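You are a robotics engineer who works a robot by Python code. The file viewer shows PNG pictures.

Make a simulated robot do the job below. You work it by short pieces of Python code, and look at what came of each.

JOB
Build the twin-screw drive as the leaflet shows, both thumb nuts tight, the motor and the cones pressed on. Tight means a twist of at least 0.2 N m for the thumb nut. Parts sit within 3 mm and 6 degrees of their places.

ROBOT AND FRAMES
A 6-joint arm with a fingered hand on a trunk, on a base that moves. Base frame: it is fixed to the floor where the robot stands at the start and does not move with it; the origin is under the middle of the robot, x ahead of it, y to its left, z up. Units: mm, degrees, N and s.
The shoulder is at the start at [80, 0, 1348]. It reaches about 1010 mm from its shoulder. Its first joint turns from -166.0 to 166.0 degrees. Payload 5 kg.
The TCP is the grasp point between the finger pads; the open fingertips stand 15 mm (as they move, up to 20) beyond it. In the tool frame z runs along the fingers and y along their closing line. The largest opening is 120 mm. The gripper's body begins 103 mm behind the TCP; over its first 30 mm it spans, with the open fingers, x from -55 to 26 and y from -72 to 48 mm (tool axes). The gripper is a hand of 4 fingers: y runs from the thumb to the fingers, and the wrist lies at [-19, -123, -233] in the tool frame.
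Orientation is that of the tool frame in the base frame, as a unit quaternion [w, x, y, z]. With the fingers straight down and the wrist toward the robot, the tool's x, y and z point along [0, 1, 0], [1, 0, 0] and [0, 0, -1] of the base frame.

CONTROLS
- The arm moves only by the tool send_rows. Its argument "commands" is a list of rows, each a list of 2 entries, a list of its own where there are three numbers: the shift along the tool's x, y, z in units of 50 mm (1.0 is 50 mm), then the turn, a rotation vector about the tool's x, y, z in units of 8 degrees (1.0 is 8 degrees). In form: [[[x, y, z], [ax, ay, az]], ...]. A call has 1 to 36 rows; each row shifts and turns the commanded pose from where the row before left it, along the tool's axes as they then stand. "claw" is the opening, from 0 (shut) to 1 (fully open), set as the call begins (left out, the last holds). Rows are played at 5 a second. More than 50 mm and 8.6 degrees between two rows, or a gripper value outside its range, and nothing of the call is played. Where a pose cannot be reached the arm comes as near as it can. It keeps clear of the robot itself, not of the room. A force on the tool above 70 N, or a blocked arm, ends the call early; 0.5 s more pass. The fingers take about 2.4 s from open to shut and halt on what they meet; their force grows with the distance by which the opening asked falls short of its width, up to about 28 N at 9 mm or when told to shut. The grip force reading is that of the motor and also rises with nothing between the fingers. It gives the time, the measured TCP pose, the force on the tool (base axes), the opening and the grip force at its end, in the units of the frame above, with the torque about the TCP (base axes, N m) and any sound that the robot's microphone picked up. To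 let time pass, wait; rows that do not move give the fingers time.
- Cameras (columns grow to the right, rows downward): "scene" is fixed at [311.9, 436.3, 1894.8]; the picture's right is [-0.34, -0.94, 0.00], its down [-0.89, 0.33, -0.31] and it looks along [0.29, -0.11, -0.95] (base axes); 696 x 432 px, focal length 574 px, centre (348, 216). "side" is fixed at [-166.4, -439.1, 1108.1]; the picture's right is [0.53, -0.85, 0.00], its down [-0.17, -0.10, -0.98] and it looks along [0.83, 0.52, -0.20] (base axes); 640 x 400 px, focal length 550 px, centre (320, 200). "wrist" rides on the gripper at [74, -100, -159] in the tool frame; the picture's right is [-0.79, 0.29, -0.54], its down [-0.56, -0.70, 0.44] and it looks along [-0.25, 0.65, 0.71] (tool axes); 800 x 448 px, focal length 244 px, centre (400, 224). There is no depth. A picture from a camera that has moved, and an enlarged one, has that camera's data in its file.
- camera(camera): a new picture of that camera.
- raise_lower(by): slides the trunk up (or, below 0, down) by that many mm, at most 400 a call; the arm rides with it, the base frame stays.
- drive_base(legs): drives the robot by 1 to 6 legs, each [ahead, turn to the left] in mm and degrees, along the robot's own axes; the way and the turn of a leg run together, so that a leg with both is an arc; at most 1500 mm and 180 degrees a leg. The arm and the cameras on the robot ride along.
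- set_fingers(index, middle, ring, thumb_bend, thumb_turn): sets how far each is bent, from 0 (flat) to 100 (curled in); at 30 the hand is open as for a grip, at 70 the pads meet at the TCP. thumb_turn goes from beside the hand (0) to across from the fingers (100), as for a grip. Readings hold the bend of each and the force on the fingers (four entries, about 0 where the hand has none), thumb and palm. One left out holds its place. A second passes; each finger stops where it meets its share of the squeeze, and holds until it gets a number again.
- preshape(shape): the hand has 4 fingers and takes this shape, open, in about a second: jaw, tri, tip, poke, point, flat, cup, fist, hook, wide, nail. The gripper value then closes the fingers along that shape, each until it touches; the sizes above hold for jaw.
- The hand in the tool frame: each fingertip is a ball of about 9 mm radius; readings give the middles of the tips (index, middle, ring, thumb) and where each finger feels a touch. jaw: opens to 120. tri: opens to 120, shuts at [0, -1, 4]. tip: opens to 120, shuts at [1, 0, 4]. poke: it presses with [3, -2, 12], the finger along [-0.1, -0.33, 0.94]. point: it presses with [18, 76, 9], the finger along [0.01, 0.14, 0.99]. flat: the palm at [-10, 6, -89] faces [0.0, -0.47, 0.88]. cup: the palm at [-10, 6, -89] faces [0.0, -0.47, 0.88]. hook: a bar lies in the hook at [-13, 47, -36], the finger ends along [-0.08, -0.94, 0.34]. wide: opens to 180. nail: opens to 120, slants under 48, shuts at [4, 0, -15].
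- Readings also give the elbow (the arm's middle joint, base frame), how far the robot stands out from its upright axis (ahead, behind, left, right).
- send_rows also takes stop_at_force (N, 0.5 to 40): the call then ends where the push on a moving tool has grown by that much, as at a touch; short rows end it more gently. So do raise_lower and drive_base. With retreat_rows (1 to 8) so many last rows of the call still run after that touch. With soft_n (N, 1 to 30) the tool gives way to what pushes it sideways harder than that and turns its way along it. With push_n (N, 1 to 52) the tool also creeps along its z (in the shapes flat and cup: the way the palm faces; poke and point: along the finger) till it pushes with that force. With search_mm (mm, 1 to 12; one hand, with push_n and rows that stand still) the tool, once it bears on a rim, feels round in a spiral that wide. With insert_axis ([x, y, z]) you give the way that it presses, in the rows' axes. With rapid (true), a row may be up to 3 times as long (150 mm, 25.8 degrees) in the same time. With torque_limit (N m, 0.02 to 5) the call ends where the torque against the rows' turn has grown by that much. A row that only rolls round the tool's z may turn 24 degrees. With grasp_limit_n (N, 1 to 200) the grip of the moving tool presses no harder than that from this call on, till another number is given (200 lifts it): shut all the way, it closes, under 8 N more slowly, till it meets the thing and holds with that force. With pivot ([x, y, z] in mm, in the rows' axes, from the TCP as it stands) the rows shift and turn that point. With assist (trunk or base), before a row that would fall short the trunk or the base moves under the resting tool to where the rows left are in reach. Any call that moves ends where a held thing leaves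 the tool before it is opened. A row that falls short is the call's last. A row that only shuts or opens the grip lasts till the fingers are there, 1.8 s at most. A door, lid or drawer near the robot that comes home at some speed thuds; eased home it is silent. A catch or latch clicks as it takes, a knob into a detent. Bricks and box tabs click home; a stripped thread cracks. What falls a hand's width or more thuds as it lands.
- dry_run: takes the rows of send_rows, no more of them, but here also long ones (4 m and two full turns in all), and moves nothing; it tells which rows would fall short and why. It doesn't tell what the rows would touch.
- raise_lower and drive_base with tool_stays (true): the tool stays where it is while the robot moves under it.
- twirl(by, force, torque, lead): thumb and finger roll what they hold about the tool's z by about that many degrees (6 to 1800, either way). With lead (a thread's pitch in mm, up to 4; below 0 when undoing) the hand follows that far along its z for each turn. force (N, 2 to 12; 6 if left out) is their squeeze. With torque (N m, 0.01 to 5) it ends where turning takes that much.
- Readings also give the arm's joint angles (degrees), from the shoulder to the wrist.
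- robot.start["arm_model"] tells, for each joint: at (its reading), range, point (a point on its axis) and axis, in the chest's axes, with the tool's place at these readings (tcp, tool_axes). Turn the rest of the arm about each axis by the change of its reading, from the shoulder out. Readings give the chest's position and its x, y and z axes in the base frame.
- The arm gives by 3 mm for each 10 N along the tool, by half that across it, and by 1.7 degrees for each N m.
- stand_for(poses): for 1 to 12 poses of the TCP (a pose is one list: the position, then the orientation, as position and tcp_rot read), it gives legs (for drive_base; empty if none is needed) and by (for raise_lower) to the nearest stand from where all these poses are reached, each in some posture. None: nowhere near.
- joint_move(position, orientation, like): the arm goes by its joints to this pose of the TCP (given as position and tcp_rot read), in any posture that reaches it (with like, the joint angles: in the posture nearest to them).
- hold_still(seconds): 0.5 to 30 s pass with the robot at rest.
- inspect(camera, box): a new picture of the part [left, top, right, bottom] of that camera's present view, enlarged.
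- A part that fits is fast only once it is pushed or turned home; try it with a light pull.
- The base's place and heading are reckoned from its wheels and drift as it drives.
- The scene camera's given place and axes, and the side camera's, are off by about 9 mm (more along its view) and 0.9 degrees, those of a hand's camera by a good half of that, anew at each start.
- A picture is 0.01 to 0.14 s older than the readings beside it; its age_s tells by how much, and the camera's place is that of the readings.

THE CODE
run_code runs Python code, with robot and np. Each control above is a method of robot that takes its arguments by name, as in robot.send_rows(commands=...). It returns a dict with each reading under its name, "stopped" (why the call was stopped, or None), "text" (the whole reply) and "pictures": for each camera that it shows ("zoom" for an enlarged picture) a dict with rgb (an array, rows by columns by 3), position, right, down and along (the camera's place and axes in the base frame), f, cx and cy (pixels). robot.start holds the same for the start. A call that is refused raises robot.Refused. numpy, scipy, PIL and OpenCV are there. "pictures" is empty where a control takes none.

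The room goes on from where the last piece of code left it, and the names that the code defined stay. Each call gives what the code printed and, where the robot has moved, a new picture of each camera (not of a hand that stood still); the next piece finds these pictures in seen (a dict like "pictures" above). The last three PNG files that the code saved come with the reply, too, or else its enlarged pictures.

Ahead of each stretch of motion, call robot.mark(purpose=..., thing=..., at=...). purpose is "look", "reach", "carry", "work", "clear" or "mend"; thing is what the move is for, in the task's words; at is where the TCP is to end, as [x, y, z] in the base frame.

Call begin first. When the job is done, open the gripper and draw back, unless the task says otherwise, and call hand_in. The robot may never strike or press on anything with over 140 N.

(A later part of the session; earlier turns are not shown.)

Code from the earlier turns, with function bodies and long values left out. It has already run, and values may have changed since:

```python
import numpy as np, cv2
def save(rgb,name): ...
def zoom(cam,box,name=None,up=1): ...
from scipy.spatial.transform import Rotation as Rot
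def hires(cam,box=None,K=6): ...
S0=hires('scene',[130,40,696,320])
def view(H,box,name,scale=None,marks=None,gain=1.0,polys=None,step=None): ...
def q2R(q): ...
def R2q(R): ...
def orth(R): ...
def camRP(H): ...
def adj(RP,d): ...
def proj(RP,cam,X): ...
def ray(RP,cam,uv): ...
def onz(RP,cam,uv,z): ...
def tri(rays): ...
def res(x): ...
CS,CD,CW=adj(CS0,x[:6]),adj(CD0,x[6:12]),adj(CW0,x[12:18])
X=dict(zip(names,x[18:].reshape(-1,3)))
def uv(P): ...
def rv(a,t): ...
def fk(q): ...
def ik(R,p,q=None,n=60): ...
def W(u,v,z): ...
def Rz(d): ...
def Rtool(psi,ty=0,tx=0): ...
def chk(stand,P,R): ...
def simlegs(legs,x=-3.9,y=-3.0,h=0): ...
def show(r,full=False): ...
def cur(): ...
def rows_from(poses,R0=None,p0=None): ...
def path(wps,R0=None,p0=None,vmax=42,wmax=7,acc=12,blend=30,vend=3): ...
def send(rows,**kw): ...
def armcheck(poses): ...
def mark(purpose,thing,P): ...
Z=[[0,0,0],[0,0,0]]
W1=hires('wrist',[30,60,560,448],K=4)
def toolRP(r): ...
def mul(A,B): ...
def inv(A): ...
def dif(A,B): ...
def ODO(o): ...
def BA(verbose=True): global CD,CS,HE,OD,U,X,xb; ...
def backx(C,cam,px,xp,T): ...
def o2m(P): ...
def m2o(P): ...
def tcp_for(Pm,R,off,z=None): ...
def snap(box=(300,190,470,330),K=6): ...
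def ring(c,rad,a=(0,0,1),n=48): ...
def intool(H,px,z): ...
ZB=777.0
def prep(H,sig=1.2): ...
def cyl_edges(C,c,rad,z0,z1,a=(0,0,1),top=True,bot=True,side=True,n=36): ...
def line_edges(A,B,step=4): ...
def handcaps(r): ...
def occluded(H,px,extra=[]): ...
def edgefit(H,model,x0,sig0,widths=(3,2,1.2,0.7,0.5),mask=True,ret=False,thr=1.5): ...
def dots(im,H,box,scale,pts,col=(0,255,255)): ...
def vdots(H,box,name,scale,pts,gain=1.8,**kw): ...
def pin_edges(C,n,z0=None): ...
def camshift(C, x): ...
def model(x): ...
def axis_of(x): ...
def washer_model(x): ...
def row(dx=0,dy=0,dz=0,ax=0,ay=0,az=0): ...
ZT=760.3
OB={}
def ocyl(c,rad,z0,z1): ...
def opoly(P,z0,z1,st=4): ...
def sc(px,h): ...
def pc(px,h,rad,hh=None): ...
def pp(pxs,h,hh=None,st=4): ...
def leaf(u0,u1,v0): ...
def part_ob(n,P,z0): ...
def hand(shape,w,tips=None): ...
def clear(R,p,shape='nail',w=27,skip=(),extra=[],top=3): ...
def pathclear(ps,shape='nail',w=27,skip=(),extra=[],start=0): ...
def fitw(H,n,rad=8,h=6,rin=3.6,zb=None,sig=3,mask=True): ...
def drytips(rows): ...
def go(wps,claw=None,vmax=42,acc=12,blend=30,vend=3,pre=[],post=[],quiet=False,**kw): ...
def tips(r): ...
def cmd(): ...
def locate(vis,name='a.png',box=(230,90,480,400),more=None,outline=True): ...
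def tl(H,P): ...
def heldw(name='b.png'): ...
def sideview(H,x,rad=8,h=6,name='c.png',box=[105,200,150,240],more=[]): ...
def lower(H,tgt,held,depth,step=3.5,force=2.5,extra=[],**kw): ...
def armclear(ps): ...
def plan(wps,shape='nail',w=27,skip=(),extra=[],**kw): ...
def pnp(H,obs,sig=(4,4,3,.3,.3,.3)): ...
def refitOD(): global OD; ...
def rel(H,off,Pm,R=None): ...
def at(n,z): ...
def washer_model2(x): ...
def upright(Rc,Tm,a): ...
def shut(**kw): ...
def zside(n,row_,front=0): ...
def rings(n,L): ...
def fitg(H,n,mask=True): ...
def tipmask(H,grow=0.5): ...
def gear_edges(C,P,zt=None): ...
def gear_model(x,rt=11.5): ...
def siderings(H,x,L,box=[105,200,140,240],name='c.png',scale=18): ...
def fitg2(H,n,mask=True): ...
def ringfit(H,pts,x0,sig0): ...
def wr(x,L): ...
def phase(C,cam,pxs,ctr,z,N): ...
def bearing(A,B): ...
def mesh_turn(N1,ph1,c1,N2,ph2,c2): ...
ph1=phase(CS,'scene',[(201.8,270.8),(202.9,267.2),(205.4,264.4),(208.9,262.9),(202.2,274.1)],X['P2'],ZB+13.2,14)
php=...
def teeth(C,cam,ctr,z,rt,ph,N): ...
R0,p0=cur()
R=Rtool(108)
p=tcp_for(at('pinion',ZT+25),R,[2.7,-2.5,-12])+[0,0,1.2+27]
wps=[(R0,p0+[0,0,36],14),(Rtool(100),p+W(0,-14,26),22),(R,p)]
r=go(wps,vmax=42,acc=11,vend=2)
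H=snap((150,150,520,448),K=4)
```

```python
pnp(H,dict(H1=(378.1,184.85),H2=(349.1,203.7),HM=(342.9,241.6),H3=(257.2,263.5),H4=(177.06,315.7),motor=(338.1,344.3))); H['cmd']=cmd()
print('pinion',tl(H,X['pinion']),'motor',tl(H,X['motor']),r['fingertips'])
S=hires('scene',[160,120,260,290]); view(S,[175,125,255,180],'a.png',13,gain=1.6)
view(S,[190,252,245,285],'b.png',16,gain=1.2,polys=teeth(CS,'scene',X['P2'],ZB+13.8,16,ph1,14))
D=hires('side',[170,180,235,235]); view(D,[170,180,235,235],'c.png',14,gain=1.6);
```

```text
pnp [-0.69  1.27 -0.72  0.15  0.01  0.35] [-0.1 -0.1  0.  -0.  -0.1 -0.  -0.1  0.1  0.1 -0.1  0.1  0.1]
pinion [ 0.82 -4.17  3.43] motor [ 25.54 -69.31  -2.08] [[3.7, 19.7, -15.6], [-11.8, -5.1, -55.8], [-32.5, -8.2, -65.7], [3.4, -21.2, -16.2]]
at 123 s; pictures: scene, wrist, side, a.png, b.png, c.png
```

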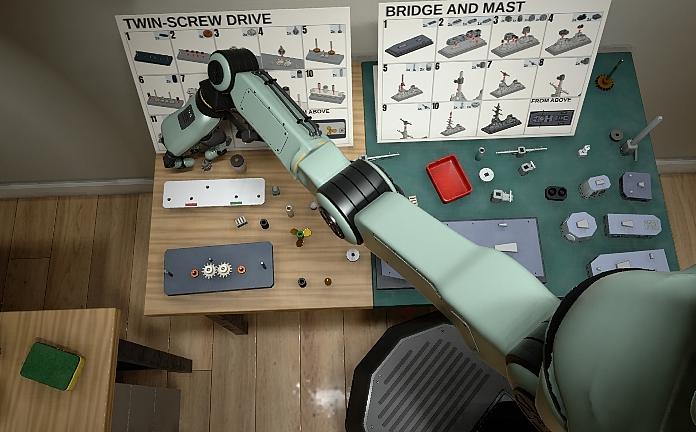

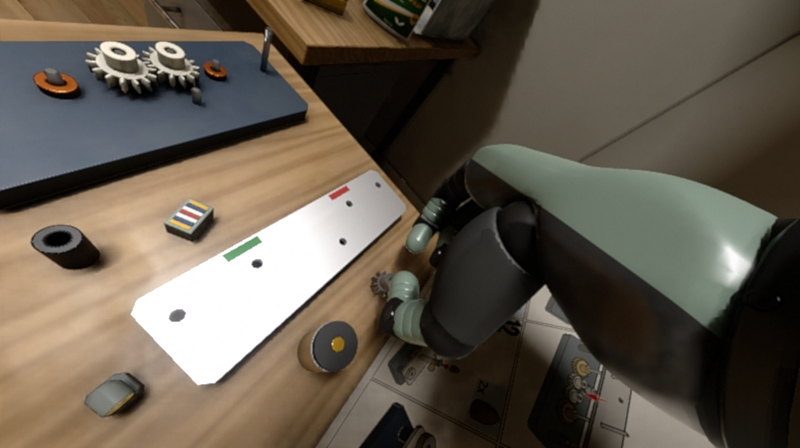

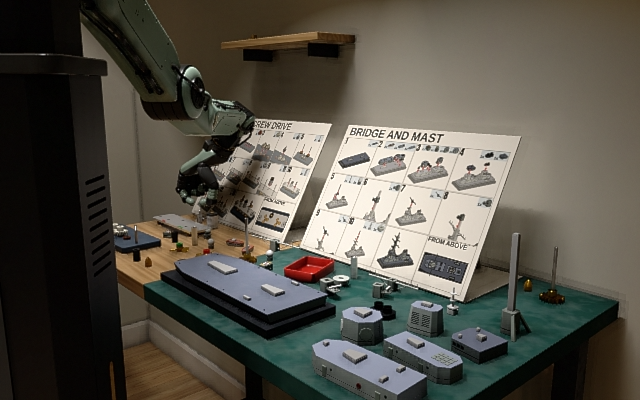

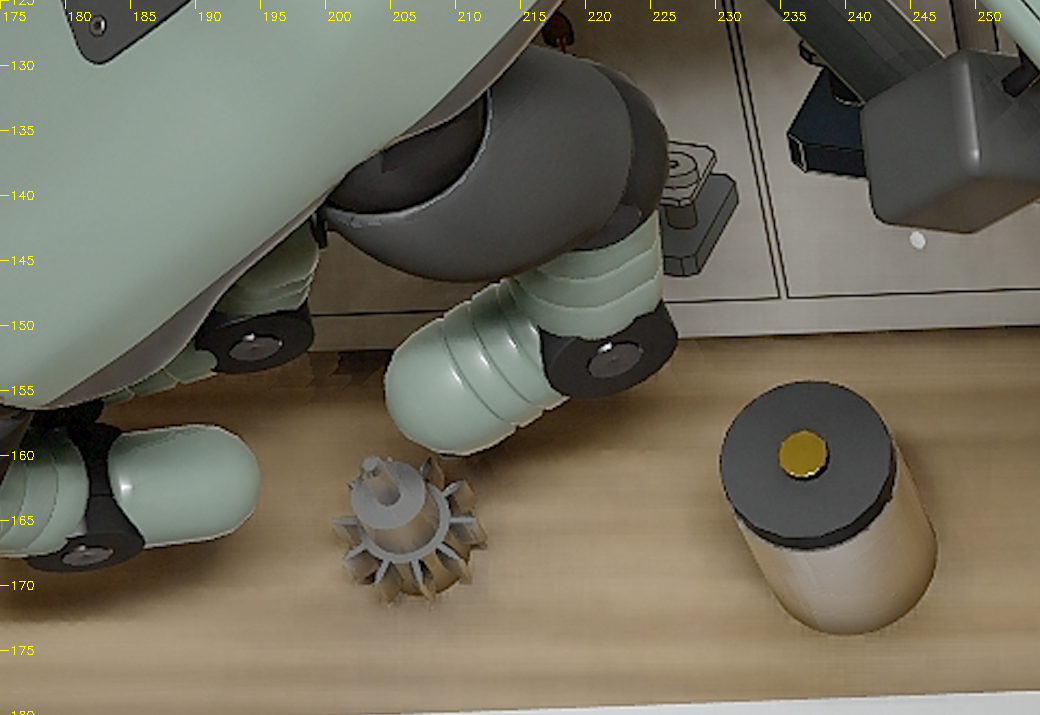

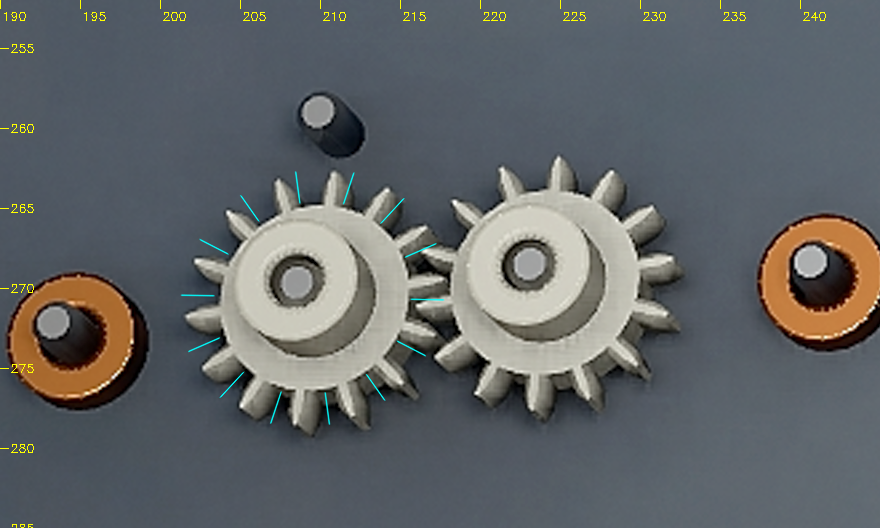

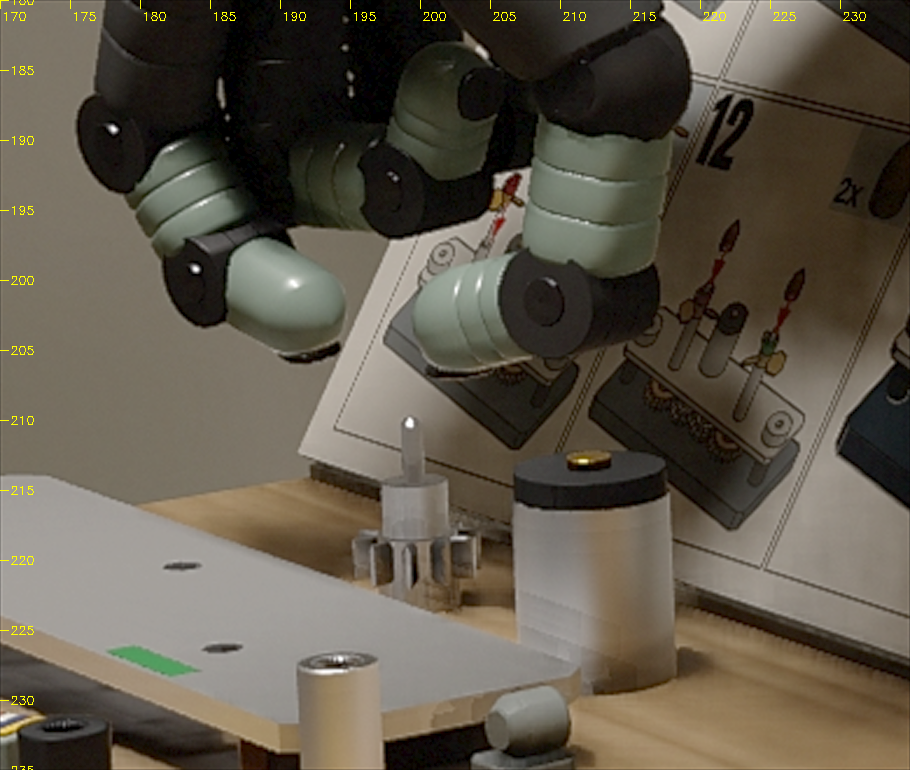

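```python
s16=lambda L:[(190+a/16,252+b/16) for a,b in L]
ph1=phase(CS,'scene',s16([(186,318),(194,263),(228,211),(279,178),(335,171),(387,189),(203,370)]),X['P2'],ZB+13.2,14)
ph2=phase(CS,'scene',s16([(559,156),(611,171),(652,206),(674,261),(503,166),(454,201)]),X['P3'],ZB+13.2,14)
print([(ps_,round(mesh_turn(14,ph1,X['P2'],10,php+ps_-108,X['PM']),1)) for ps_ in range(84,112,4)])
p=rel(H,[3.0,-2.0,-12.3],at('pinion',ZT+24.8),R)
r=go([(R,p+[0,0,19],6),(R,p)],vmax=6,acc=5,vend=2,stop_at_force=4)
Hw=snap((350,235,450,305)); PL=[(5.8,24.5),(7.5,14.2),(11.8,6.8),(2,24.5),(1.2,35.6)]
view(Hw,[375,235,440,290],'a.png',14,gain=1.4,polys=wr([3,-2,12.2,0,0],PL))
D=hires('side',[170,190,235,235]); view(D,[180,195,225,230],'c.png',16,gain=1.6);
```

```text
teeth [2.3 2.6 0.9 0.4 1.4 2.  2.4] r [15.5 15.6 15.7 16.  16.  15.8 15.5]
  teeth [4.  4.4 4.4 2.2 3.9 5. ] r [15.5 15.4 15.5 15.7 15.5 15.4]
[(84, np.float64(4.5)), (88, np.float64(0.5)), (92, np.float64(-3.5)), (96, np.float64(-7.5)), (100, np.float64(-11.5)), (104, np.float64(-15.5)), (108, np.float64(16.5))]
t 124.6 uvz [795.54 670.8  774.  ] F [-0.6, -0.3, -0.7] M [0.0, 0.0, -0.01] w 22.3 gf 0.1 stopped None
  rows 6 err [-1.4  -0.38  0.1 ] [0.11 0.23 0.08] {'margin': np.float64(25.9), 'elbow_z': 1101, 'err': np.float64(0.0), 'q': array([ 11.,  50.,  28.,  38., -69., -82.])}
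at 125 s; pictures: scene, wrist, side, a.png, c.png
```

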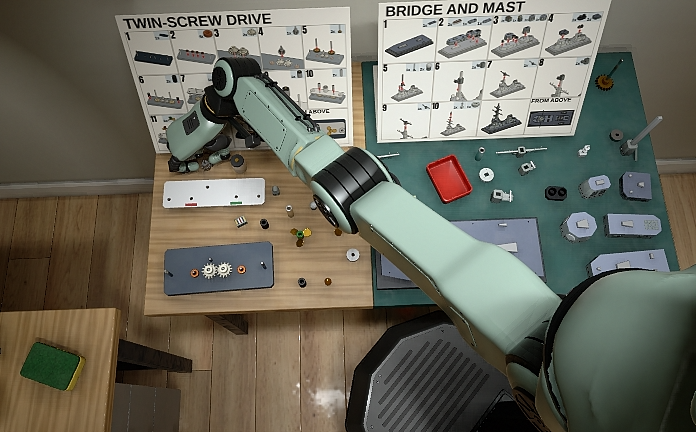

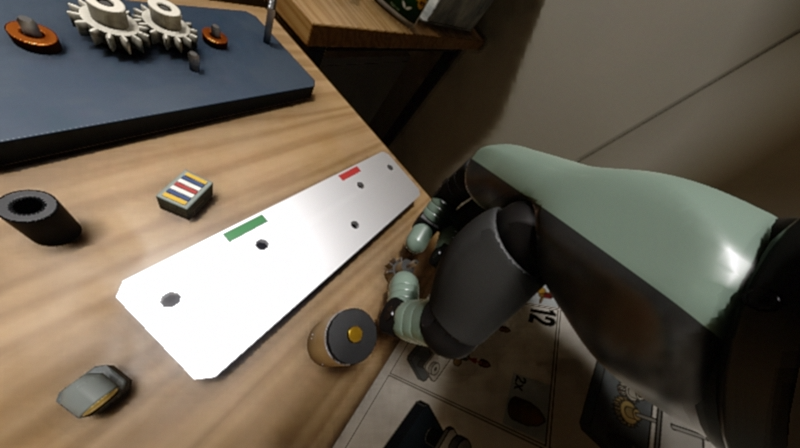

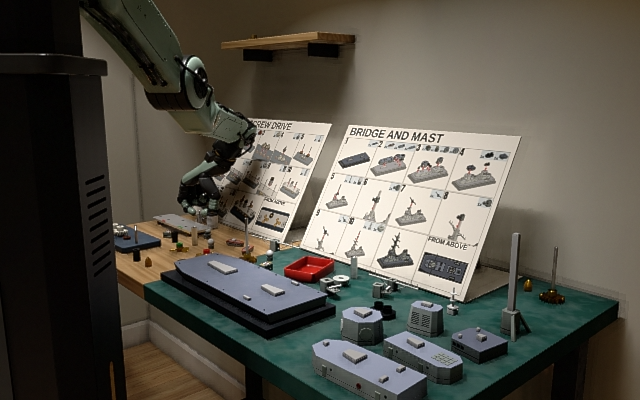

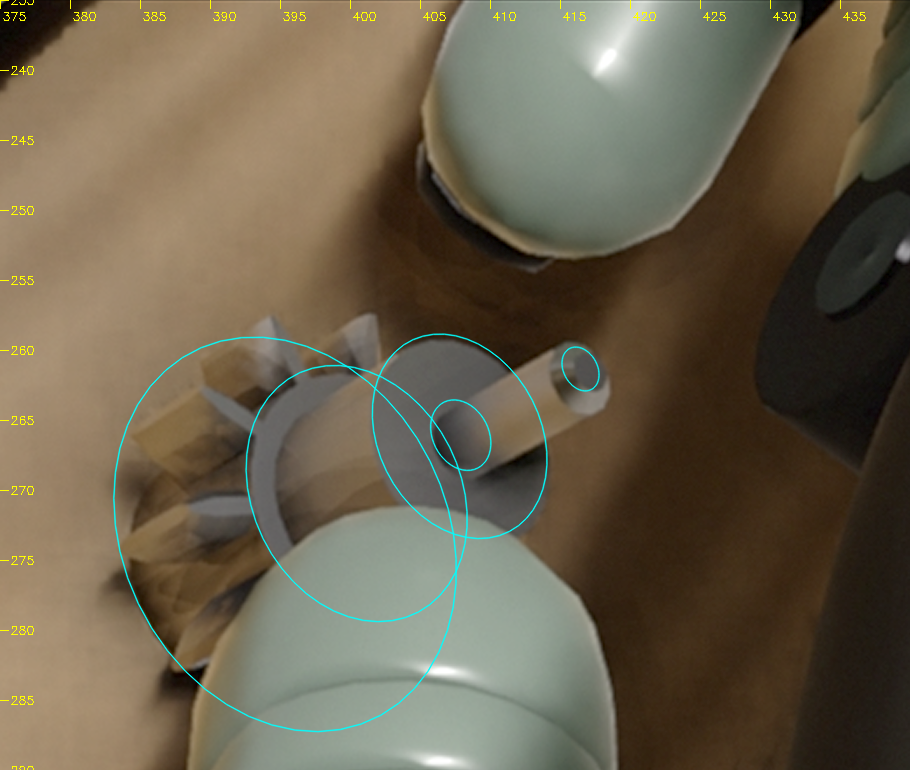

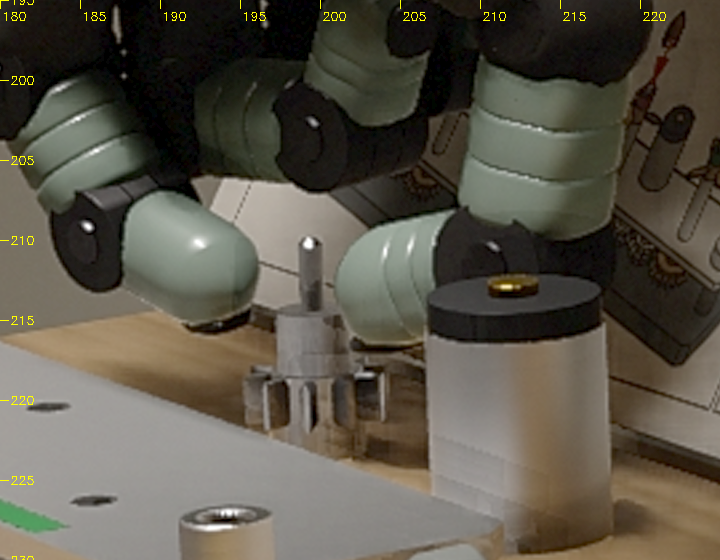

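```python
r=shut(grasp_limit_n=7); del OB['pinion']
pext=[([3,-2.5,3],[3,-2.5,3.1],12),([3,-2.5,7],[3,-2.5,7.1],7.5)]
R0,p0=cur(); R=Rtool(92); p=tcp_for(X['PM'],R,[2.5,-3,0],X['PM'][2]+13.5+8+1)
wps=[(R0,p0+[0,0,62],22),(R,p+[0,0,24],20),(R,p)]
ps=plan(wps,'nail',w=10,skip=['PM'],extra=pext,vmax=32,acc=7,vend=2)
mark('carry','pinion',p-[0,0,20])
r=go(wps,vmax=32,acc=7,vend=2); tips(r)
if not r['stopped']:
    H=locate(['postL','P1','P4','postR'],box=(200,150,480,448),more=lambda C:gear_edges(C,X['P2'],ZB+24)+gear_edges(C,X['P3'],ZB+24)); print('pin in tool',tl(H,X['PM']))
    Hw=snap((350,240,440,310)); x0=[2.5,-3,13.5,0,0]
    view(Hw,[370,245,430,295],'b.png',16,gain=1.6,polys=wr(x0,PL)); D=siderings(H,x0,[(7.5,0),(11.8,6.8),(5.8,24.5)],box=[112,206,140,234],scale=28)
```

```text
t 126.6 uvz [795.67 670.86 774.2 ] F [0.3, -0.7, 1.3] M [-0.02, -0.01, -0.03] w 4.2 gf 3.4 stopped None
  tips [4.5, 9.4, -14.2] [3.2, -15.1, -15.9] touch [[2.4, 3.1, -8.0], -, -, [1.9, -9.4, -9.2]] ff [4.1, 0.0, 0.1, 0.0, 4.3, 0.1]
plan 14 {'margin': np.float64(29.2), 'elbow_z': 962, 'err': np.float64(0.0), 'q': array([ -4.,  14.,  97.,  23., -81., -38.])} 
  [(4.7, 'g1', 19, [777.0, 463.0, 811.0]), (10.2, 'P2', 19, [777.0, 463.0, 811.0]), (11.6, 'motor', 1, [796.0, 671.0, 781.0]), (14.5, 'g2', 19, [777.0, 463.0, 811.0])] 
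  arm (50.0, 'leafL', [796.0, 671.0, 781.0])
t 129.8 uvz [776.55 463.6  811.1 ] F [0.6, -0.5, -0.3] M [0.04, 0.01, 0.0] w 3.0 gf 3.0 stopped None
  rows 14 err [-0.05 -0.58  0.16] [-0.02 -0.11 -0.13] {'margin': np.float64(29.2), 'elbow_z': 962, 'err': np.float64(0.0), 'q': array([ -4.,  14.,  97.,  23., -81., -38.])}
  tips [5.8, 9.1, -14.3] [2.7, -16.3, -15.9] touch [[0.4, 2.9, -6.0], -, -, [0.8, -9.7, -7.8]] ff [3.2, 0.1, 0.0, 0.1, 3.3, 0.1]
  fit n=388/440 med 0.10 px x [-0.4   1.16  0.25  0.    0.35  0.39] sd [0.03 0.02 0.04 0.04 0.06 0.02]
  true-cmd [ 1.11  0.45  0.03  0.02  0.24 -0.22]
pin in tool [ 1.76 -3.43 22.56]
at 130 s; pictures: scene, wrist, side, a.png, b.png, c.png
```

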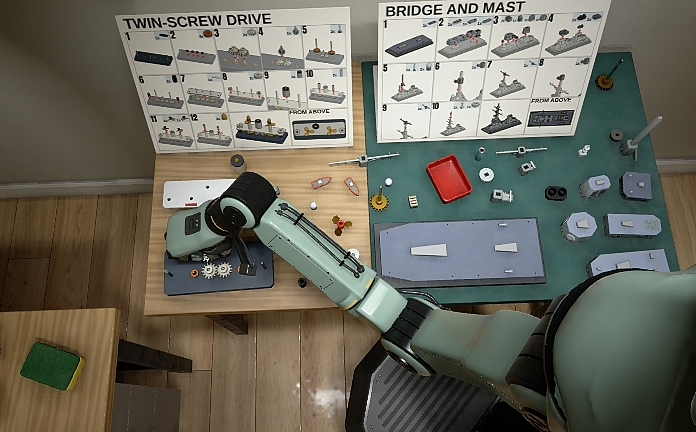

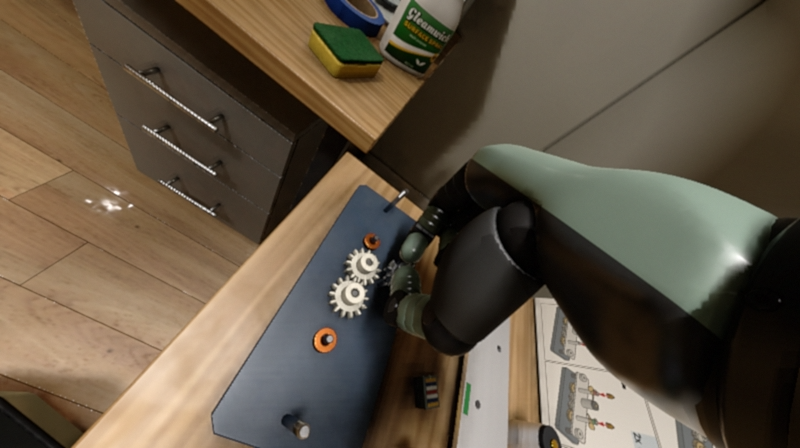

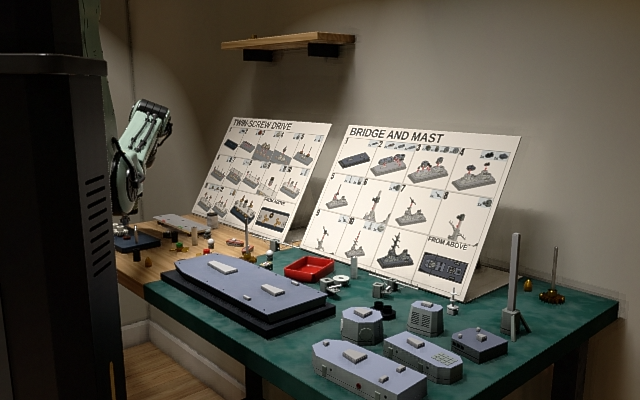

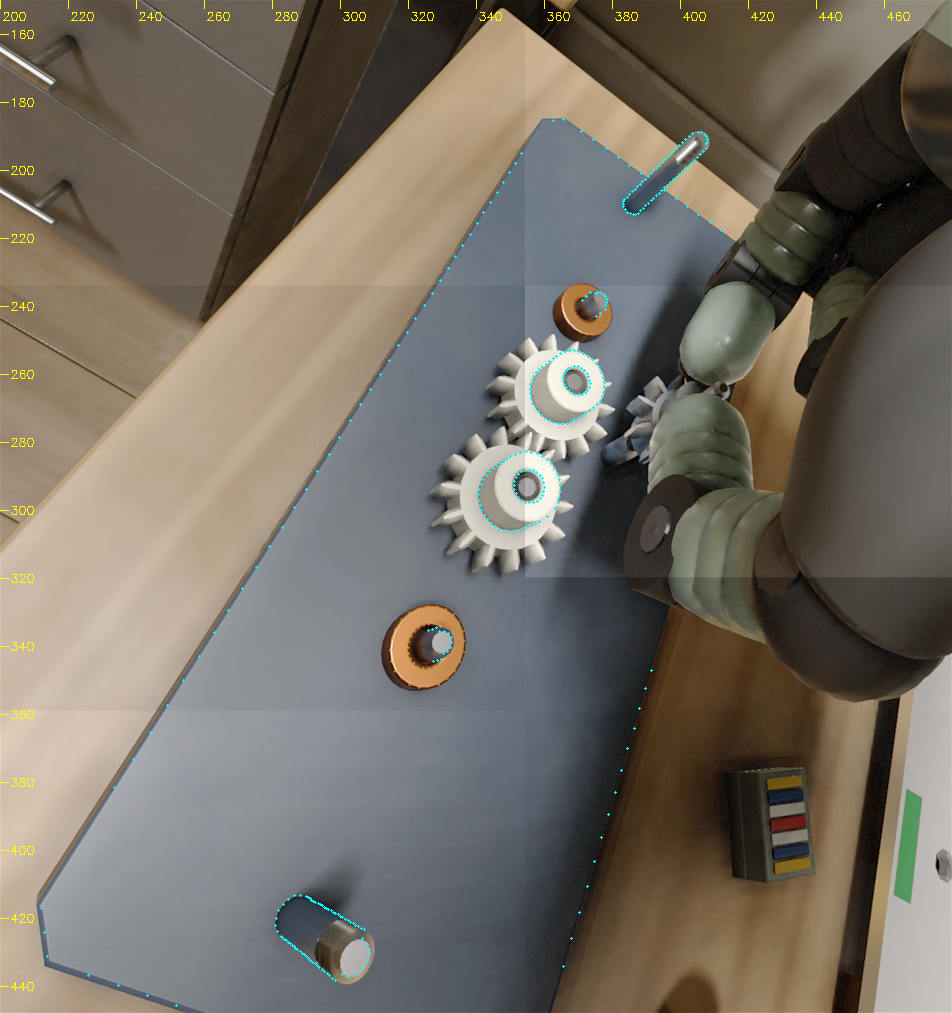

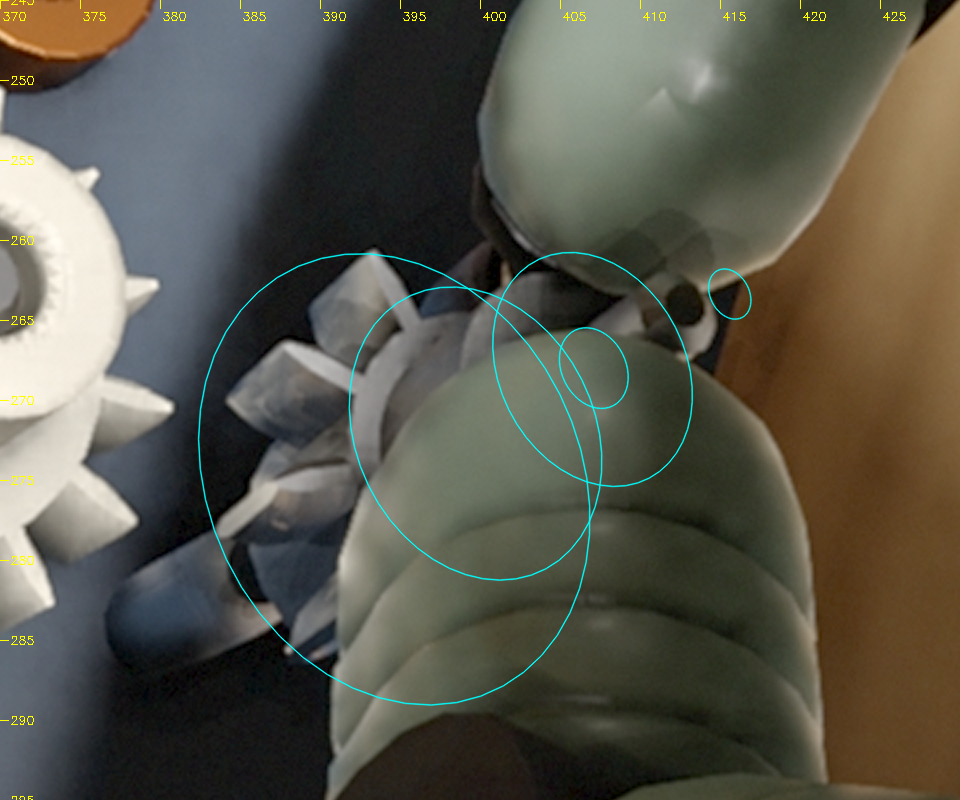

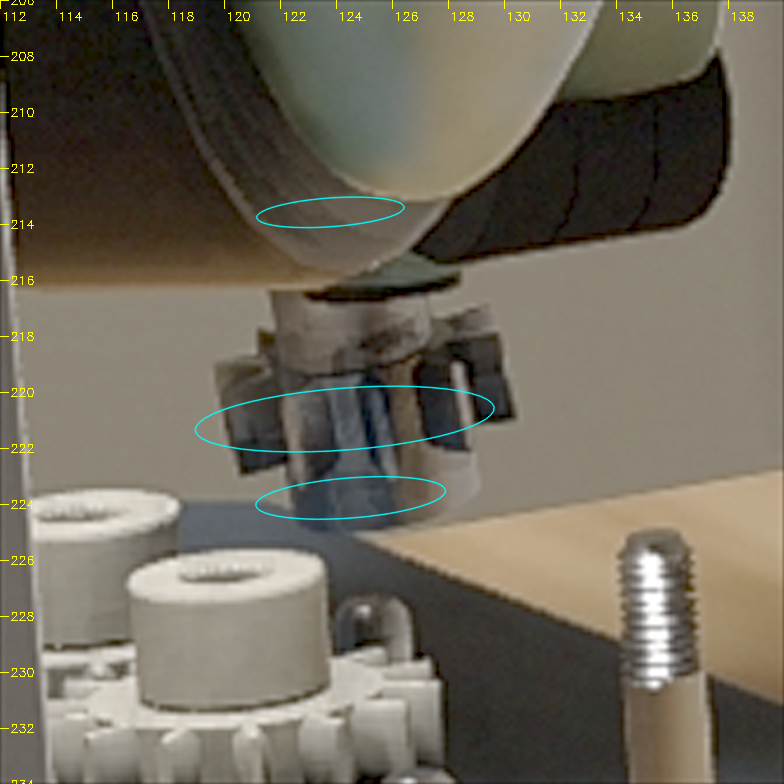

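```python
tb=[(384.1,270.1),(383.6,278.4),(389.3,264.4),(387.9,285.75)]
xp=ringfit(H,[('wrist',0,35.6,[(412.8,264.0)],.15),('wrist',5.8,24.5,[(398.9,267.5),(399.9,264.4),(401.9,262.8)],.3),('wrist',7.5,14.2,[(392.1,271.25),(393.25,267.5),(396.25,265.1)],.2),('wrist',11.7,6.8,tb,.25),('wrist',11.7,13.6,[(387.8,266.25),(393.3,260.6)],.25),
 ('side',7.5,0,[(122.5,224.6),(125.6,224.9),(129.1,223.85)],.15),('side',11.7,6.8,[(120.6,222.9),(130.4,220.9),(128.7,222.1)],.15)],[0,-3,14,7,0],np.array([3,3,1.5,8,8]))
view(Hw,[370,245,430,295],'b.png',12,gain=1.6,polys=wr(xp,PL)); D=siderings(H,xp,[(7.5,0),(11.7,6.8),(11.7,13.6),(5.8,14.2)],box=[114,210,136,230],scale=24)
a=axis_of(xp); c=H['Tm'][1]+H['Tm'][0]@(xp[:3]+a*6.8)
Rn=upright(H['cmd'][0],H['Tm'],a); print(np.degrees(Rot.from_matrix(H['cmd'][0].T@Rn).as_rotvec()))
print(clear(Rn,rel(H,xp[:3],at('PM',ZB),Rn),'nail',10,skip=['PM'],top=4),clear(Rn,rel(H,xp[:3],at('PM',ZB),Rn),'nail',20,skip=['PM'],top=4))
php2=phase(H['C2'],'wrist',tb,c,c[2],10); print(mesh_turn(14,ph1,X['P2'],10,php2,X['PM']))
```

```text
x [-0.8  -2.56 14.92  7.29 -1.76] sd [0.17 0.3  0.3  0.39 0.5 ] res [-0.3 -0.1  1.2  0.9 -0.1 -1.4 -0.3 -0.1  0.2  0.8 -0.7 -0.3  0.   1.2  0.1 -1.5  0.3  0.5 -0.   0.7]
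[ 1.76  7.04 -0.  ]
[(10.1, 'g1', 3), (10.2, 'g2', 0), (15.7, 'P3', 0), (16.2, 'P2', 0)] [(9.2, 'g2', 0), (12.3, 'g1', 0), (14.7, 'P3', 0), (18.7, 'P1', 3)]
  teeth [ -9.6 -13.  -10.8 -17.9] r [12.2 12.7 11.5 12.1]
-7.441062583319831
at 130 s; pictures: b.png, c.png
```

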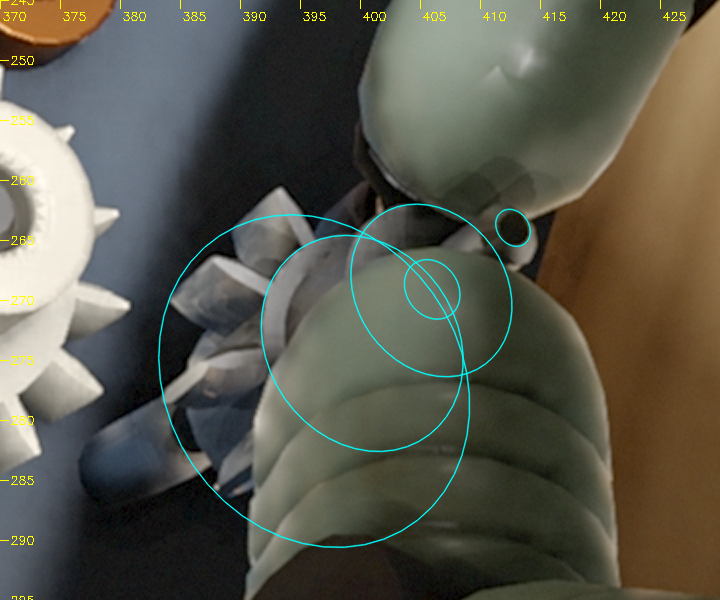

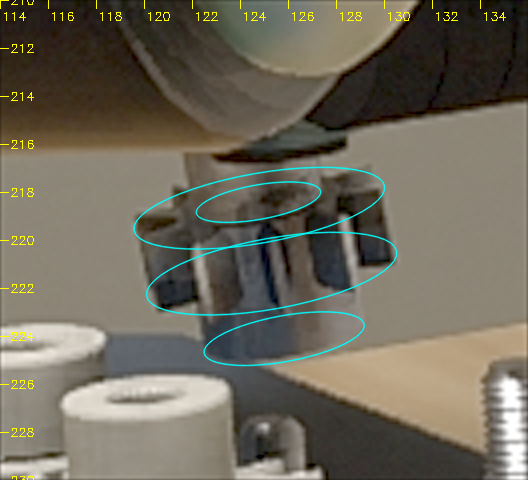

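```python
def held_phase(Tm,x,pts,N):
    """tooth angle (map) of a held gear once it is stood upright; pts: (height, wrist pixel)"""
    a=axis_of(x); aw=Tm[0]@a; ax=np.cross(aw,[0,0,1.]); Ru=Rot.from_rotvec(ax/np.linalg.norm(ax)*np.arcsin(np.linalg.norm(ax))).as_matrix(); an=[]
    for z,px in pts:
        c=np.array(x[:3])+a*z; o,d=ray(HE,'wrist',px); P=o+d*((c-o)@a)/(d@a); v=Ru@Tm[0]@(P-c); an.append(np.arctan2(v[1],v[0]))
    m=np.exp(1j*N*np.array(an)); print('  teeth',np.degrees(np.angle(m)/N).round(1)); return np.degrees(np.angle(m.sum()))/N
php2=held_phase(H['Tm'],xp,[(6.8,q) for q in tb]+[(13.6,(387.8,266.25)),(13.6,(393.3,260.6))],10); mt=mesh_turn(14,ph1,X['P2'],10,php2,X['PM']); print(mt)
R=Rz(np.clip(mt,-6,6))@Rn; p=rel(H,xp[:3],at('PM',X['PM'][2]+4),R); print(clear(R,rel(H,xp[:3],at('PM',ZB),R),'nail',20,skip=['PM'],top=4))
r=go([(R,p)],vmax=20,acc=14,vend=6); tips(r)
H=locate(['postL','P1','P4','postR'],box=(200,150,480,448),more=lambda C:gear_edges(C,X['P2'],ZB+24)+gear_edges(C,X['P3'],ZB+24),name=None); print('pin in tool',tl(H,X['PM']))
Hw=snap((350,240,440,310)); view(Hw,[370,245,430,295],'b.png',16,gain=1.6,polys=wr(xp,PL)); D=siderings(H,xp,[(7.5,0),(11.7,6.8),(11.7,13.6)],box=[114,210,138,234],scale=28)
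```

```text
teeth [-13.4 -14.5 -14.1 -17.3  17.8  17. ]
-4.060800181693002
[(7.9, 'g2', 0), (11.7, 'g1', 0), (13.3, 'P3', 0), (17.7, 'P2', 0)]
t 130.8 uvz [776.58 463.7  807.3 ] F [0.5, -0.1, -0.4] M [0.04, 0.01, -0.05] w 3.0 gf 2.9 stopped None
  rows 3 err [ 0.28 -0.12  0.  ] [-0.19 -0.21 -0.02] {'margin': np.float64(31.5), 'elbow_z': 964, 'err': np.float64(0.0), 'q': array([ -3.,  16.,  93.,  26., -84., -33.])}
  tips [5.8, 9.1, -14.3] [2.7, -16.3, -15.9] touch [[0.8, 2.8, -6.1], -, -, [0.9, -9.6, -8.0]] ff [3.3, 0.0, 0.0, 0.1, 3.3, 0.1]
  fit n=383/440 med 0.10 px x [-0.99  0.86 -0.24 -0.03 -0.37  0.28] sd [0.02 0.02 0.05 0.04 0.04 0.01]
  true-cmd [ 0.93  0.23  0.39 -0.01 -0.53 -0.25]
pin in tool [-0.97 -2.38 18.92]
at 131 s; pictures: scene, wrist, side, b.png, c.png
```

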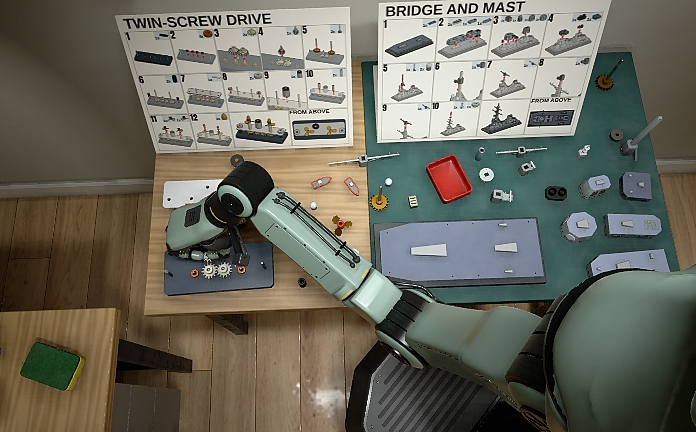

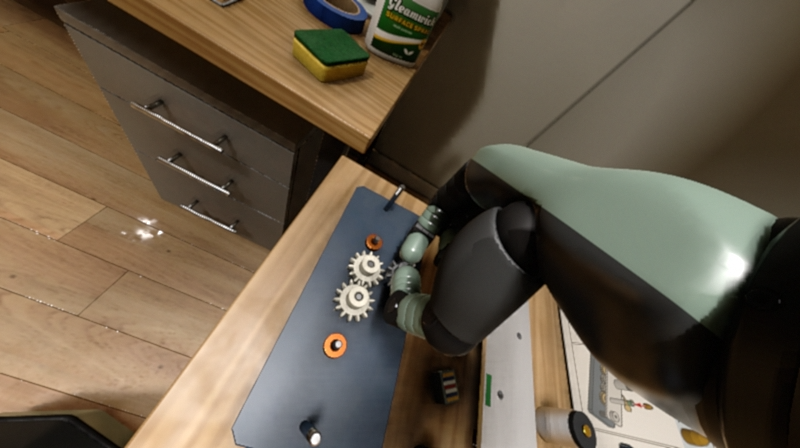

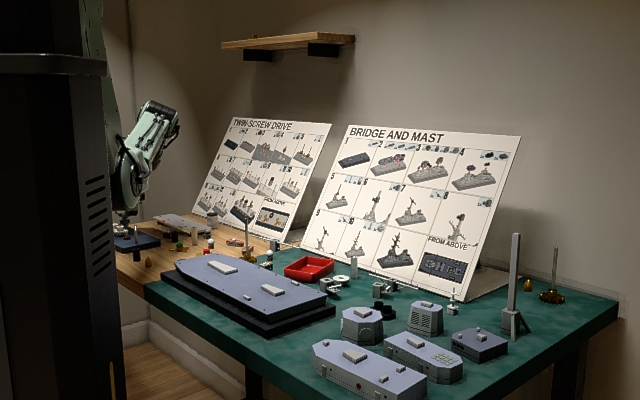

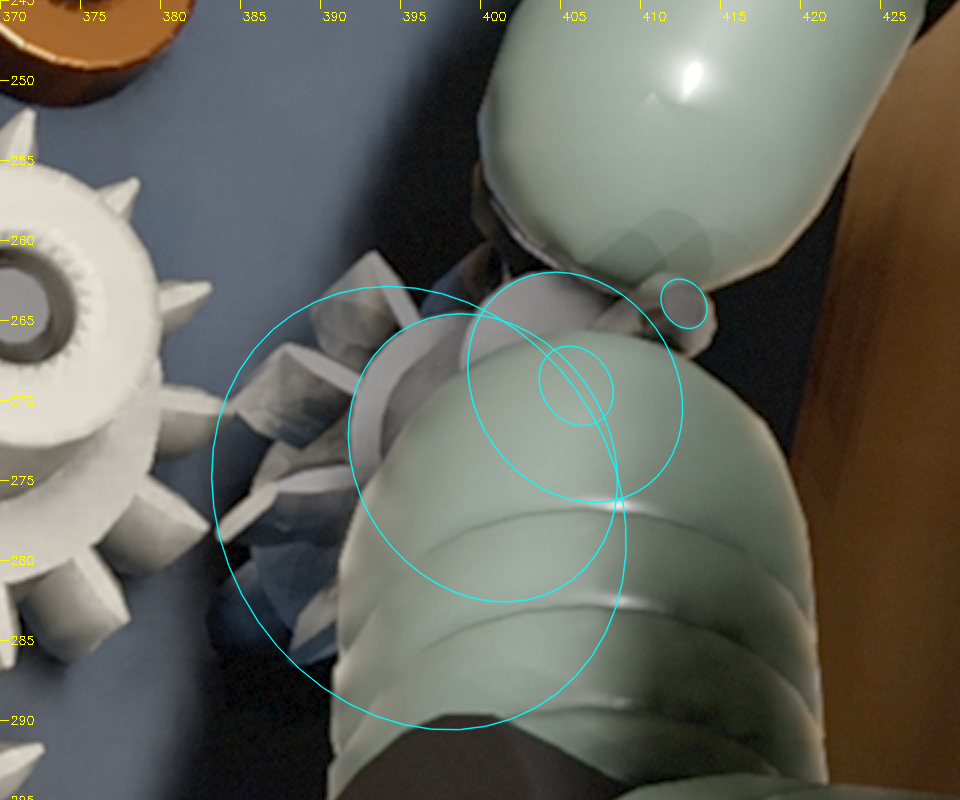

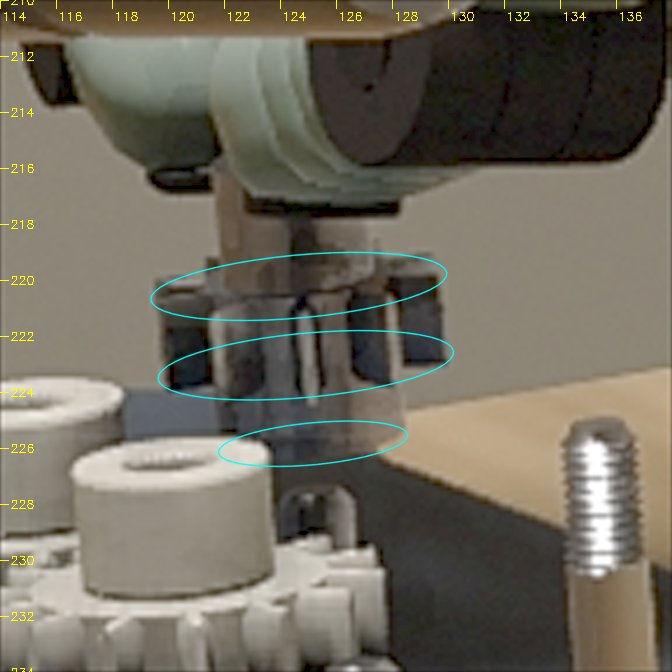

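```python
r=lower(H,X['PM'],xp[:3],11.6,step=2.5,force=3)
D=hires('side',[105,205,140,240]); view(D,[110,212,138,240],'b.png',22,gain=2.0)
Hw=snap((330,240,440,310)); view(Hw,[345,240,435,305],'a.png',10,gain=1.6);
```

```text
lateral [0.29 0.07 0.03] gap 4.0 rows 8
t 132.7 uvz [776.75 463.23 793.3 ] F [0.2, -0.3, 0.0] M [0.0, -0.02, 0.01] w 3.0 gf 3.3 stopped None
  tips [5.8, 9.1, -14.3] [2.7, -16.3, -15.9] touch [[1.0, 3.1, -5.6], -, -, [1.3, -8.8, -6.0]] ff [3.3, 0.0, 0.0, 0.0, 3.5, 0.0]
  went 14.0 of 15.6
at 133 s; pictures: scene, wrist, side, b.png, a.png
```

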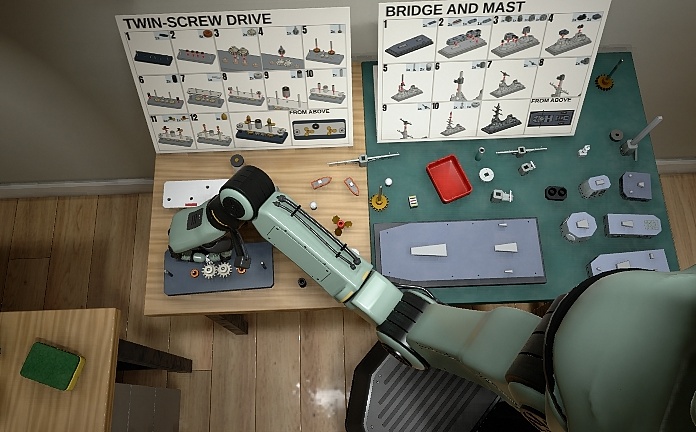

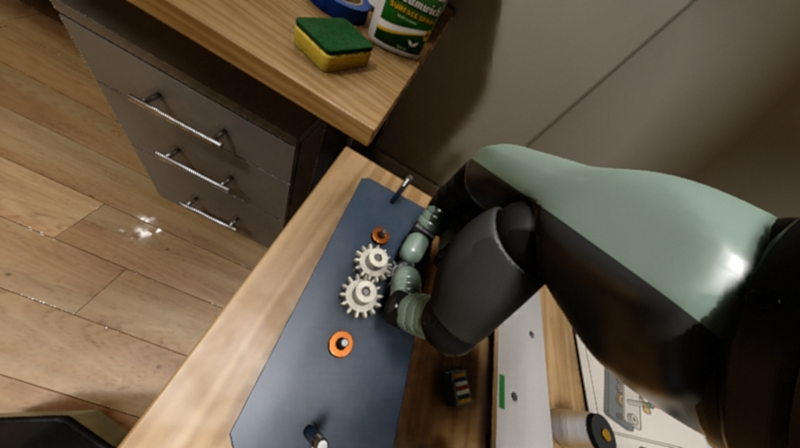

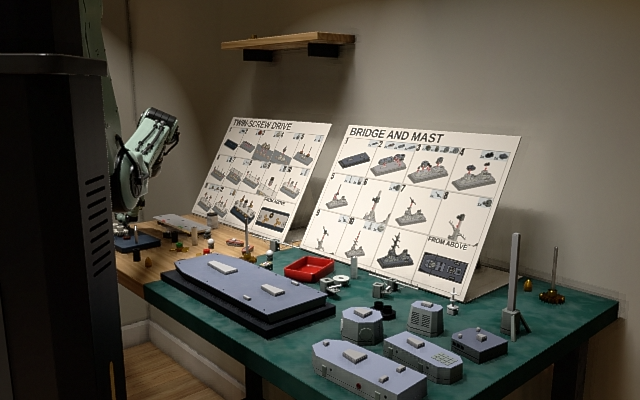

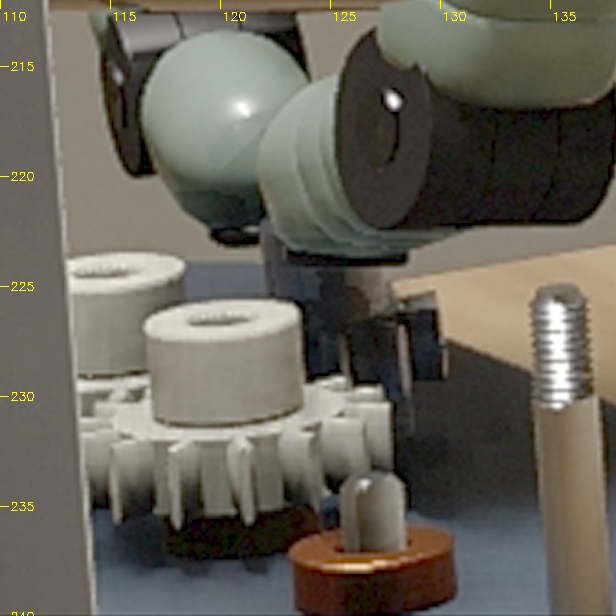

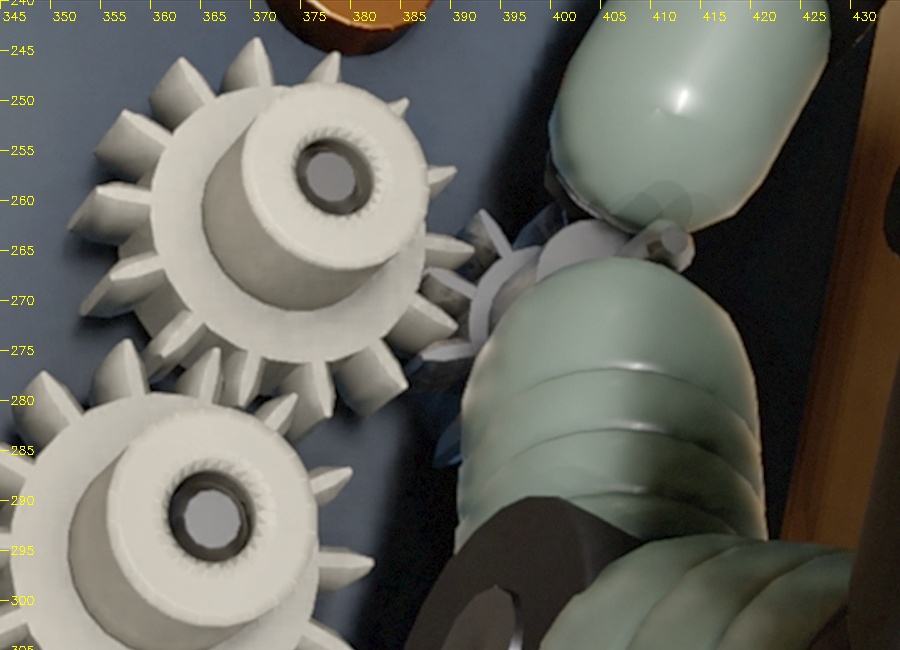

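```python
OB['pinion']=part_ob('pinion',X['PM'],ZB)
R0,p0=cur(); mark('clear','pinion',p0+[0,0,25])
r=send([Z],claw=20/120); show(r)
R=Rtool(15); p=tcp_for(X['shA'],R,[3.7,-2.0,-27])+[0,0,1]
wps=[(R0,p0+[0,0,50],20),(Rtool(25),p+[0,0,58],26),(R,p)]
ps=plan(wps,'nail',w=21,skip=['pinion','PM'],vmax=42,acc=11,vend=2)
mark('reach','shaft gear',p)
r=go(wps,vmax=42,acc=11,vend=2); print(r['fingertips'])
Hw=snap((320,235,450,325)); T=mul(OD,Hw['T'])
view(Hw,[330,235,440,320],'a.png',10,gain=1.4,polys=[proj(Hw['C'],'wrist',ring(at('shA',z),q)) for q,z in ((2.2,X['shA'][2]),(7.5,ZT+18.5),(15.5,ZT+8.5))],marks=[proj(HE,'wrist',[3.7,-2,-27])])
S=hires('scene',[160,240,275,305]); view(S,[185,250,250,285],'b.png',16,gain=1.2);
```

```text
t 134.2 uvz [776.78 463.32 793.5 ] F [-0.2, 0.3, 0.0] M [0.0, 0.01, -0.01] w 21.1 gf 0.0 stopped None
plan 16 {'margin': np.float64(13.6), 'elbow_z': 940, 'err': np.float64(0.0), 'q': array([ 28., -11., 128.,  -2., -80.,   4.])} 
  [(5.1, 'shA', 6, [433.0, 579.0, 827.0]), (16.0, 'g2', 0, [777.0, 463.0, 804.0]), (19.0, 'g1', 0, [777.0, 463.0, 804.0]), (21.0, 'P3', 0, [777.0, 463.0, 804.0])] 
  arm (169.3, 'shA', [777.0, 463.0, 804.0])
t 137.7 uvz [432.39 578.62 828.  ] F [0.2, -0.3, -0.6] M [-0.02, -0.02, -0.01] w 21.0 gf 0.2 stopped None
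  rows 16 err [-0.2  -0.16  0.78] [ 0.16 -0.17  0.12] {'margin': np.float64(13.6), 'elbow_z': 940, 'err': np.float64(0.0), 'q': array([ 28., -11., 128.,  -2., -80.,   4.])}
[[4.1, 20.0, -14.0], [-11.0, -4.9, -56.2], [-32.5, -8.0, -66.3], [2.0, -21.3, -17.0]]
at 138 s; pictures: scene, wrist, side, a.png, b.png
```

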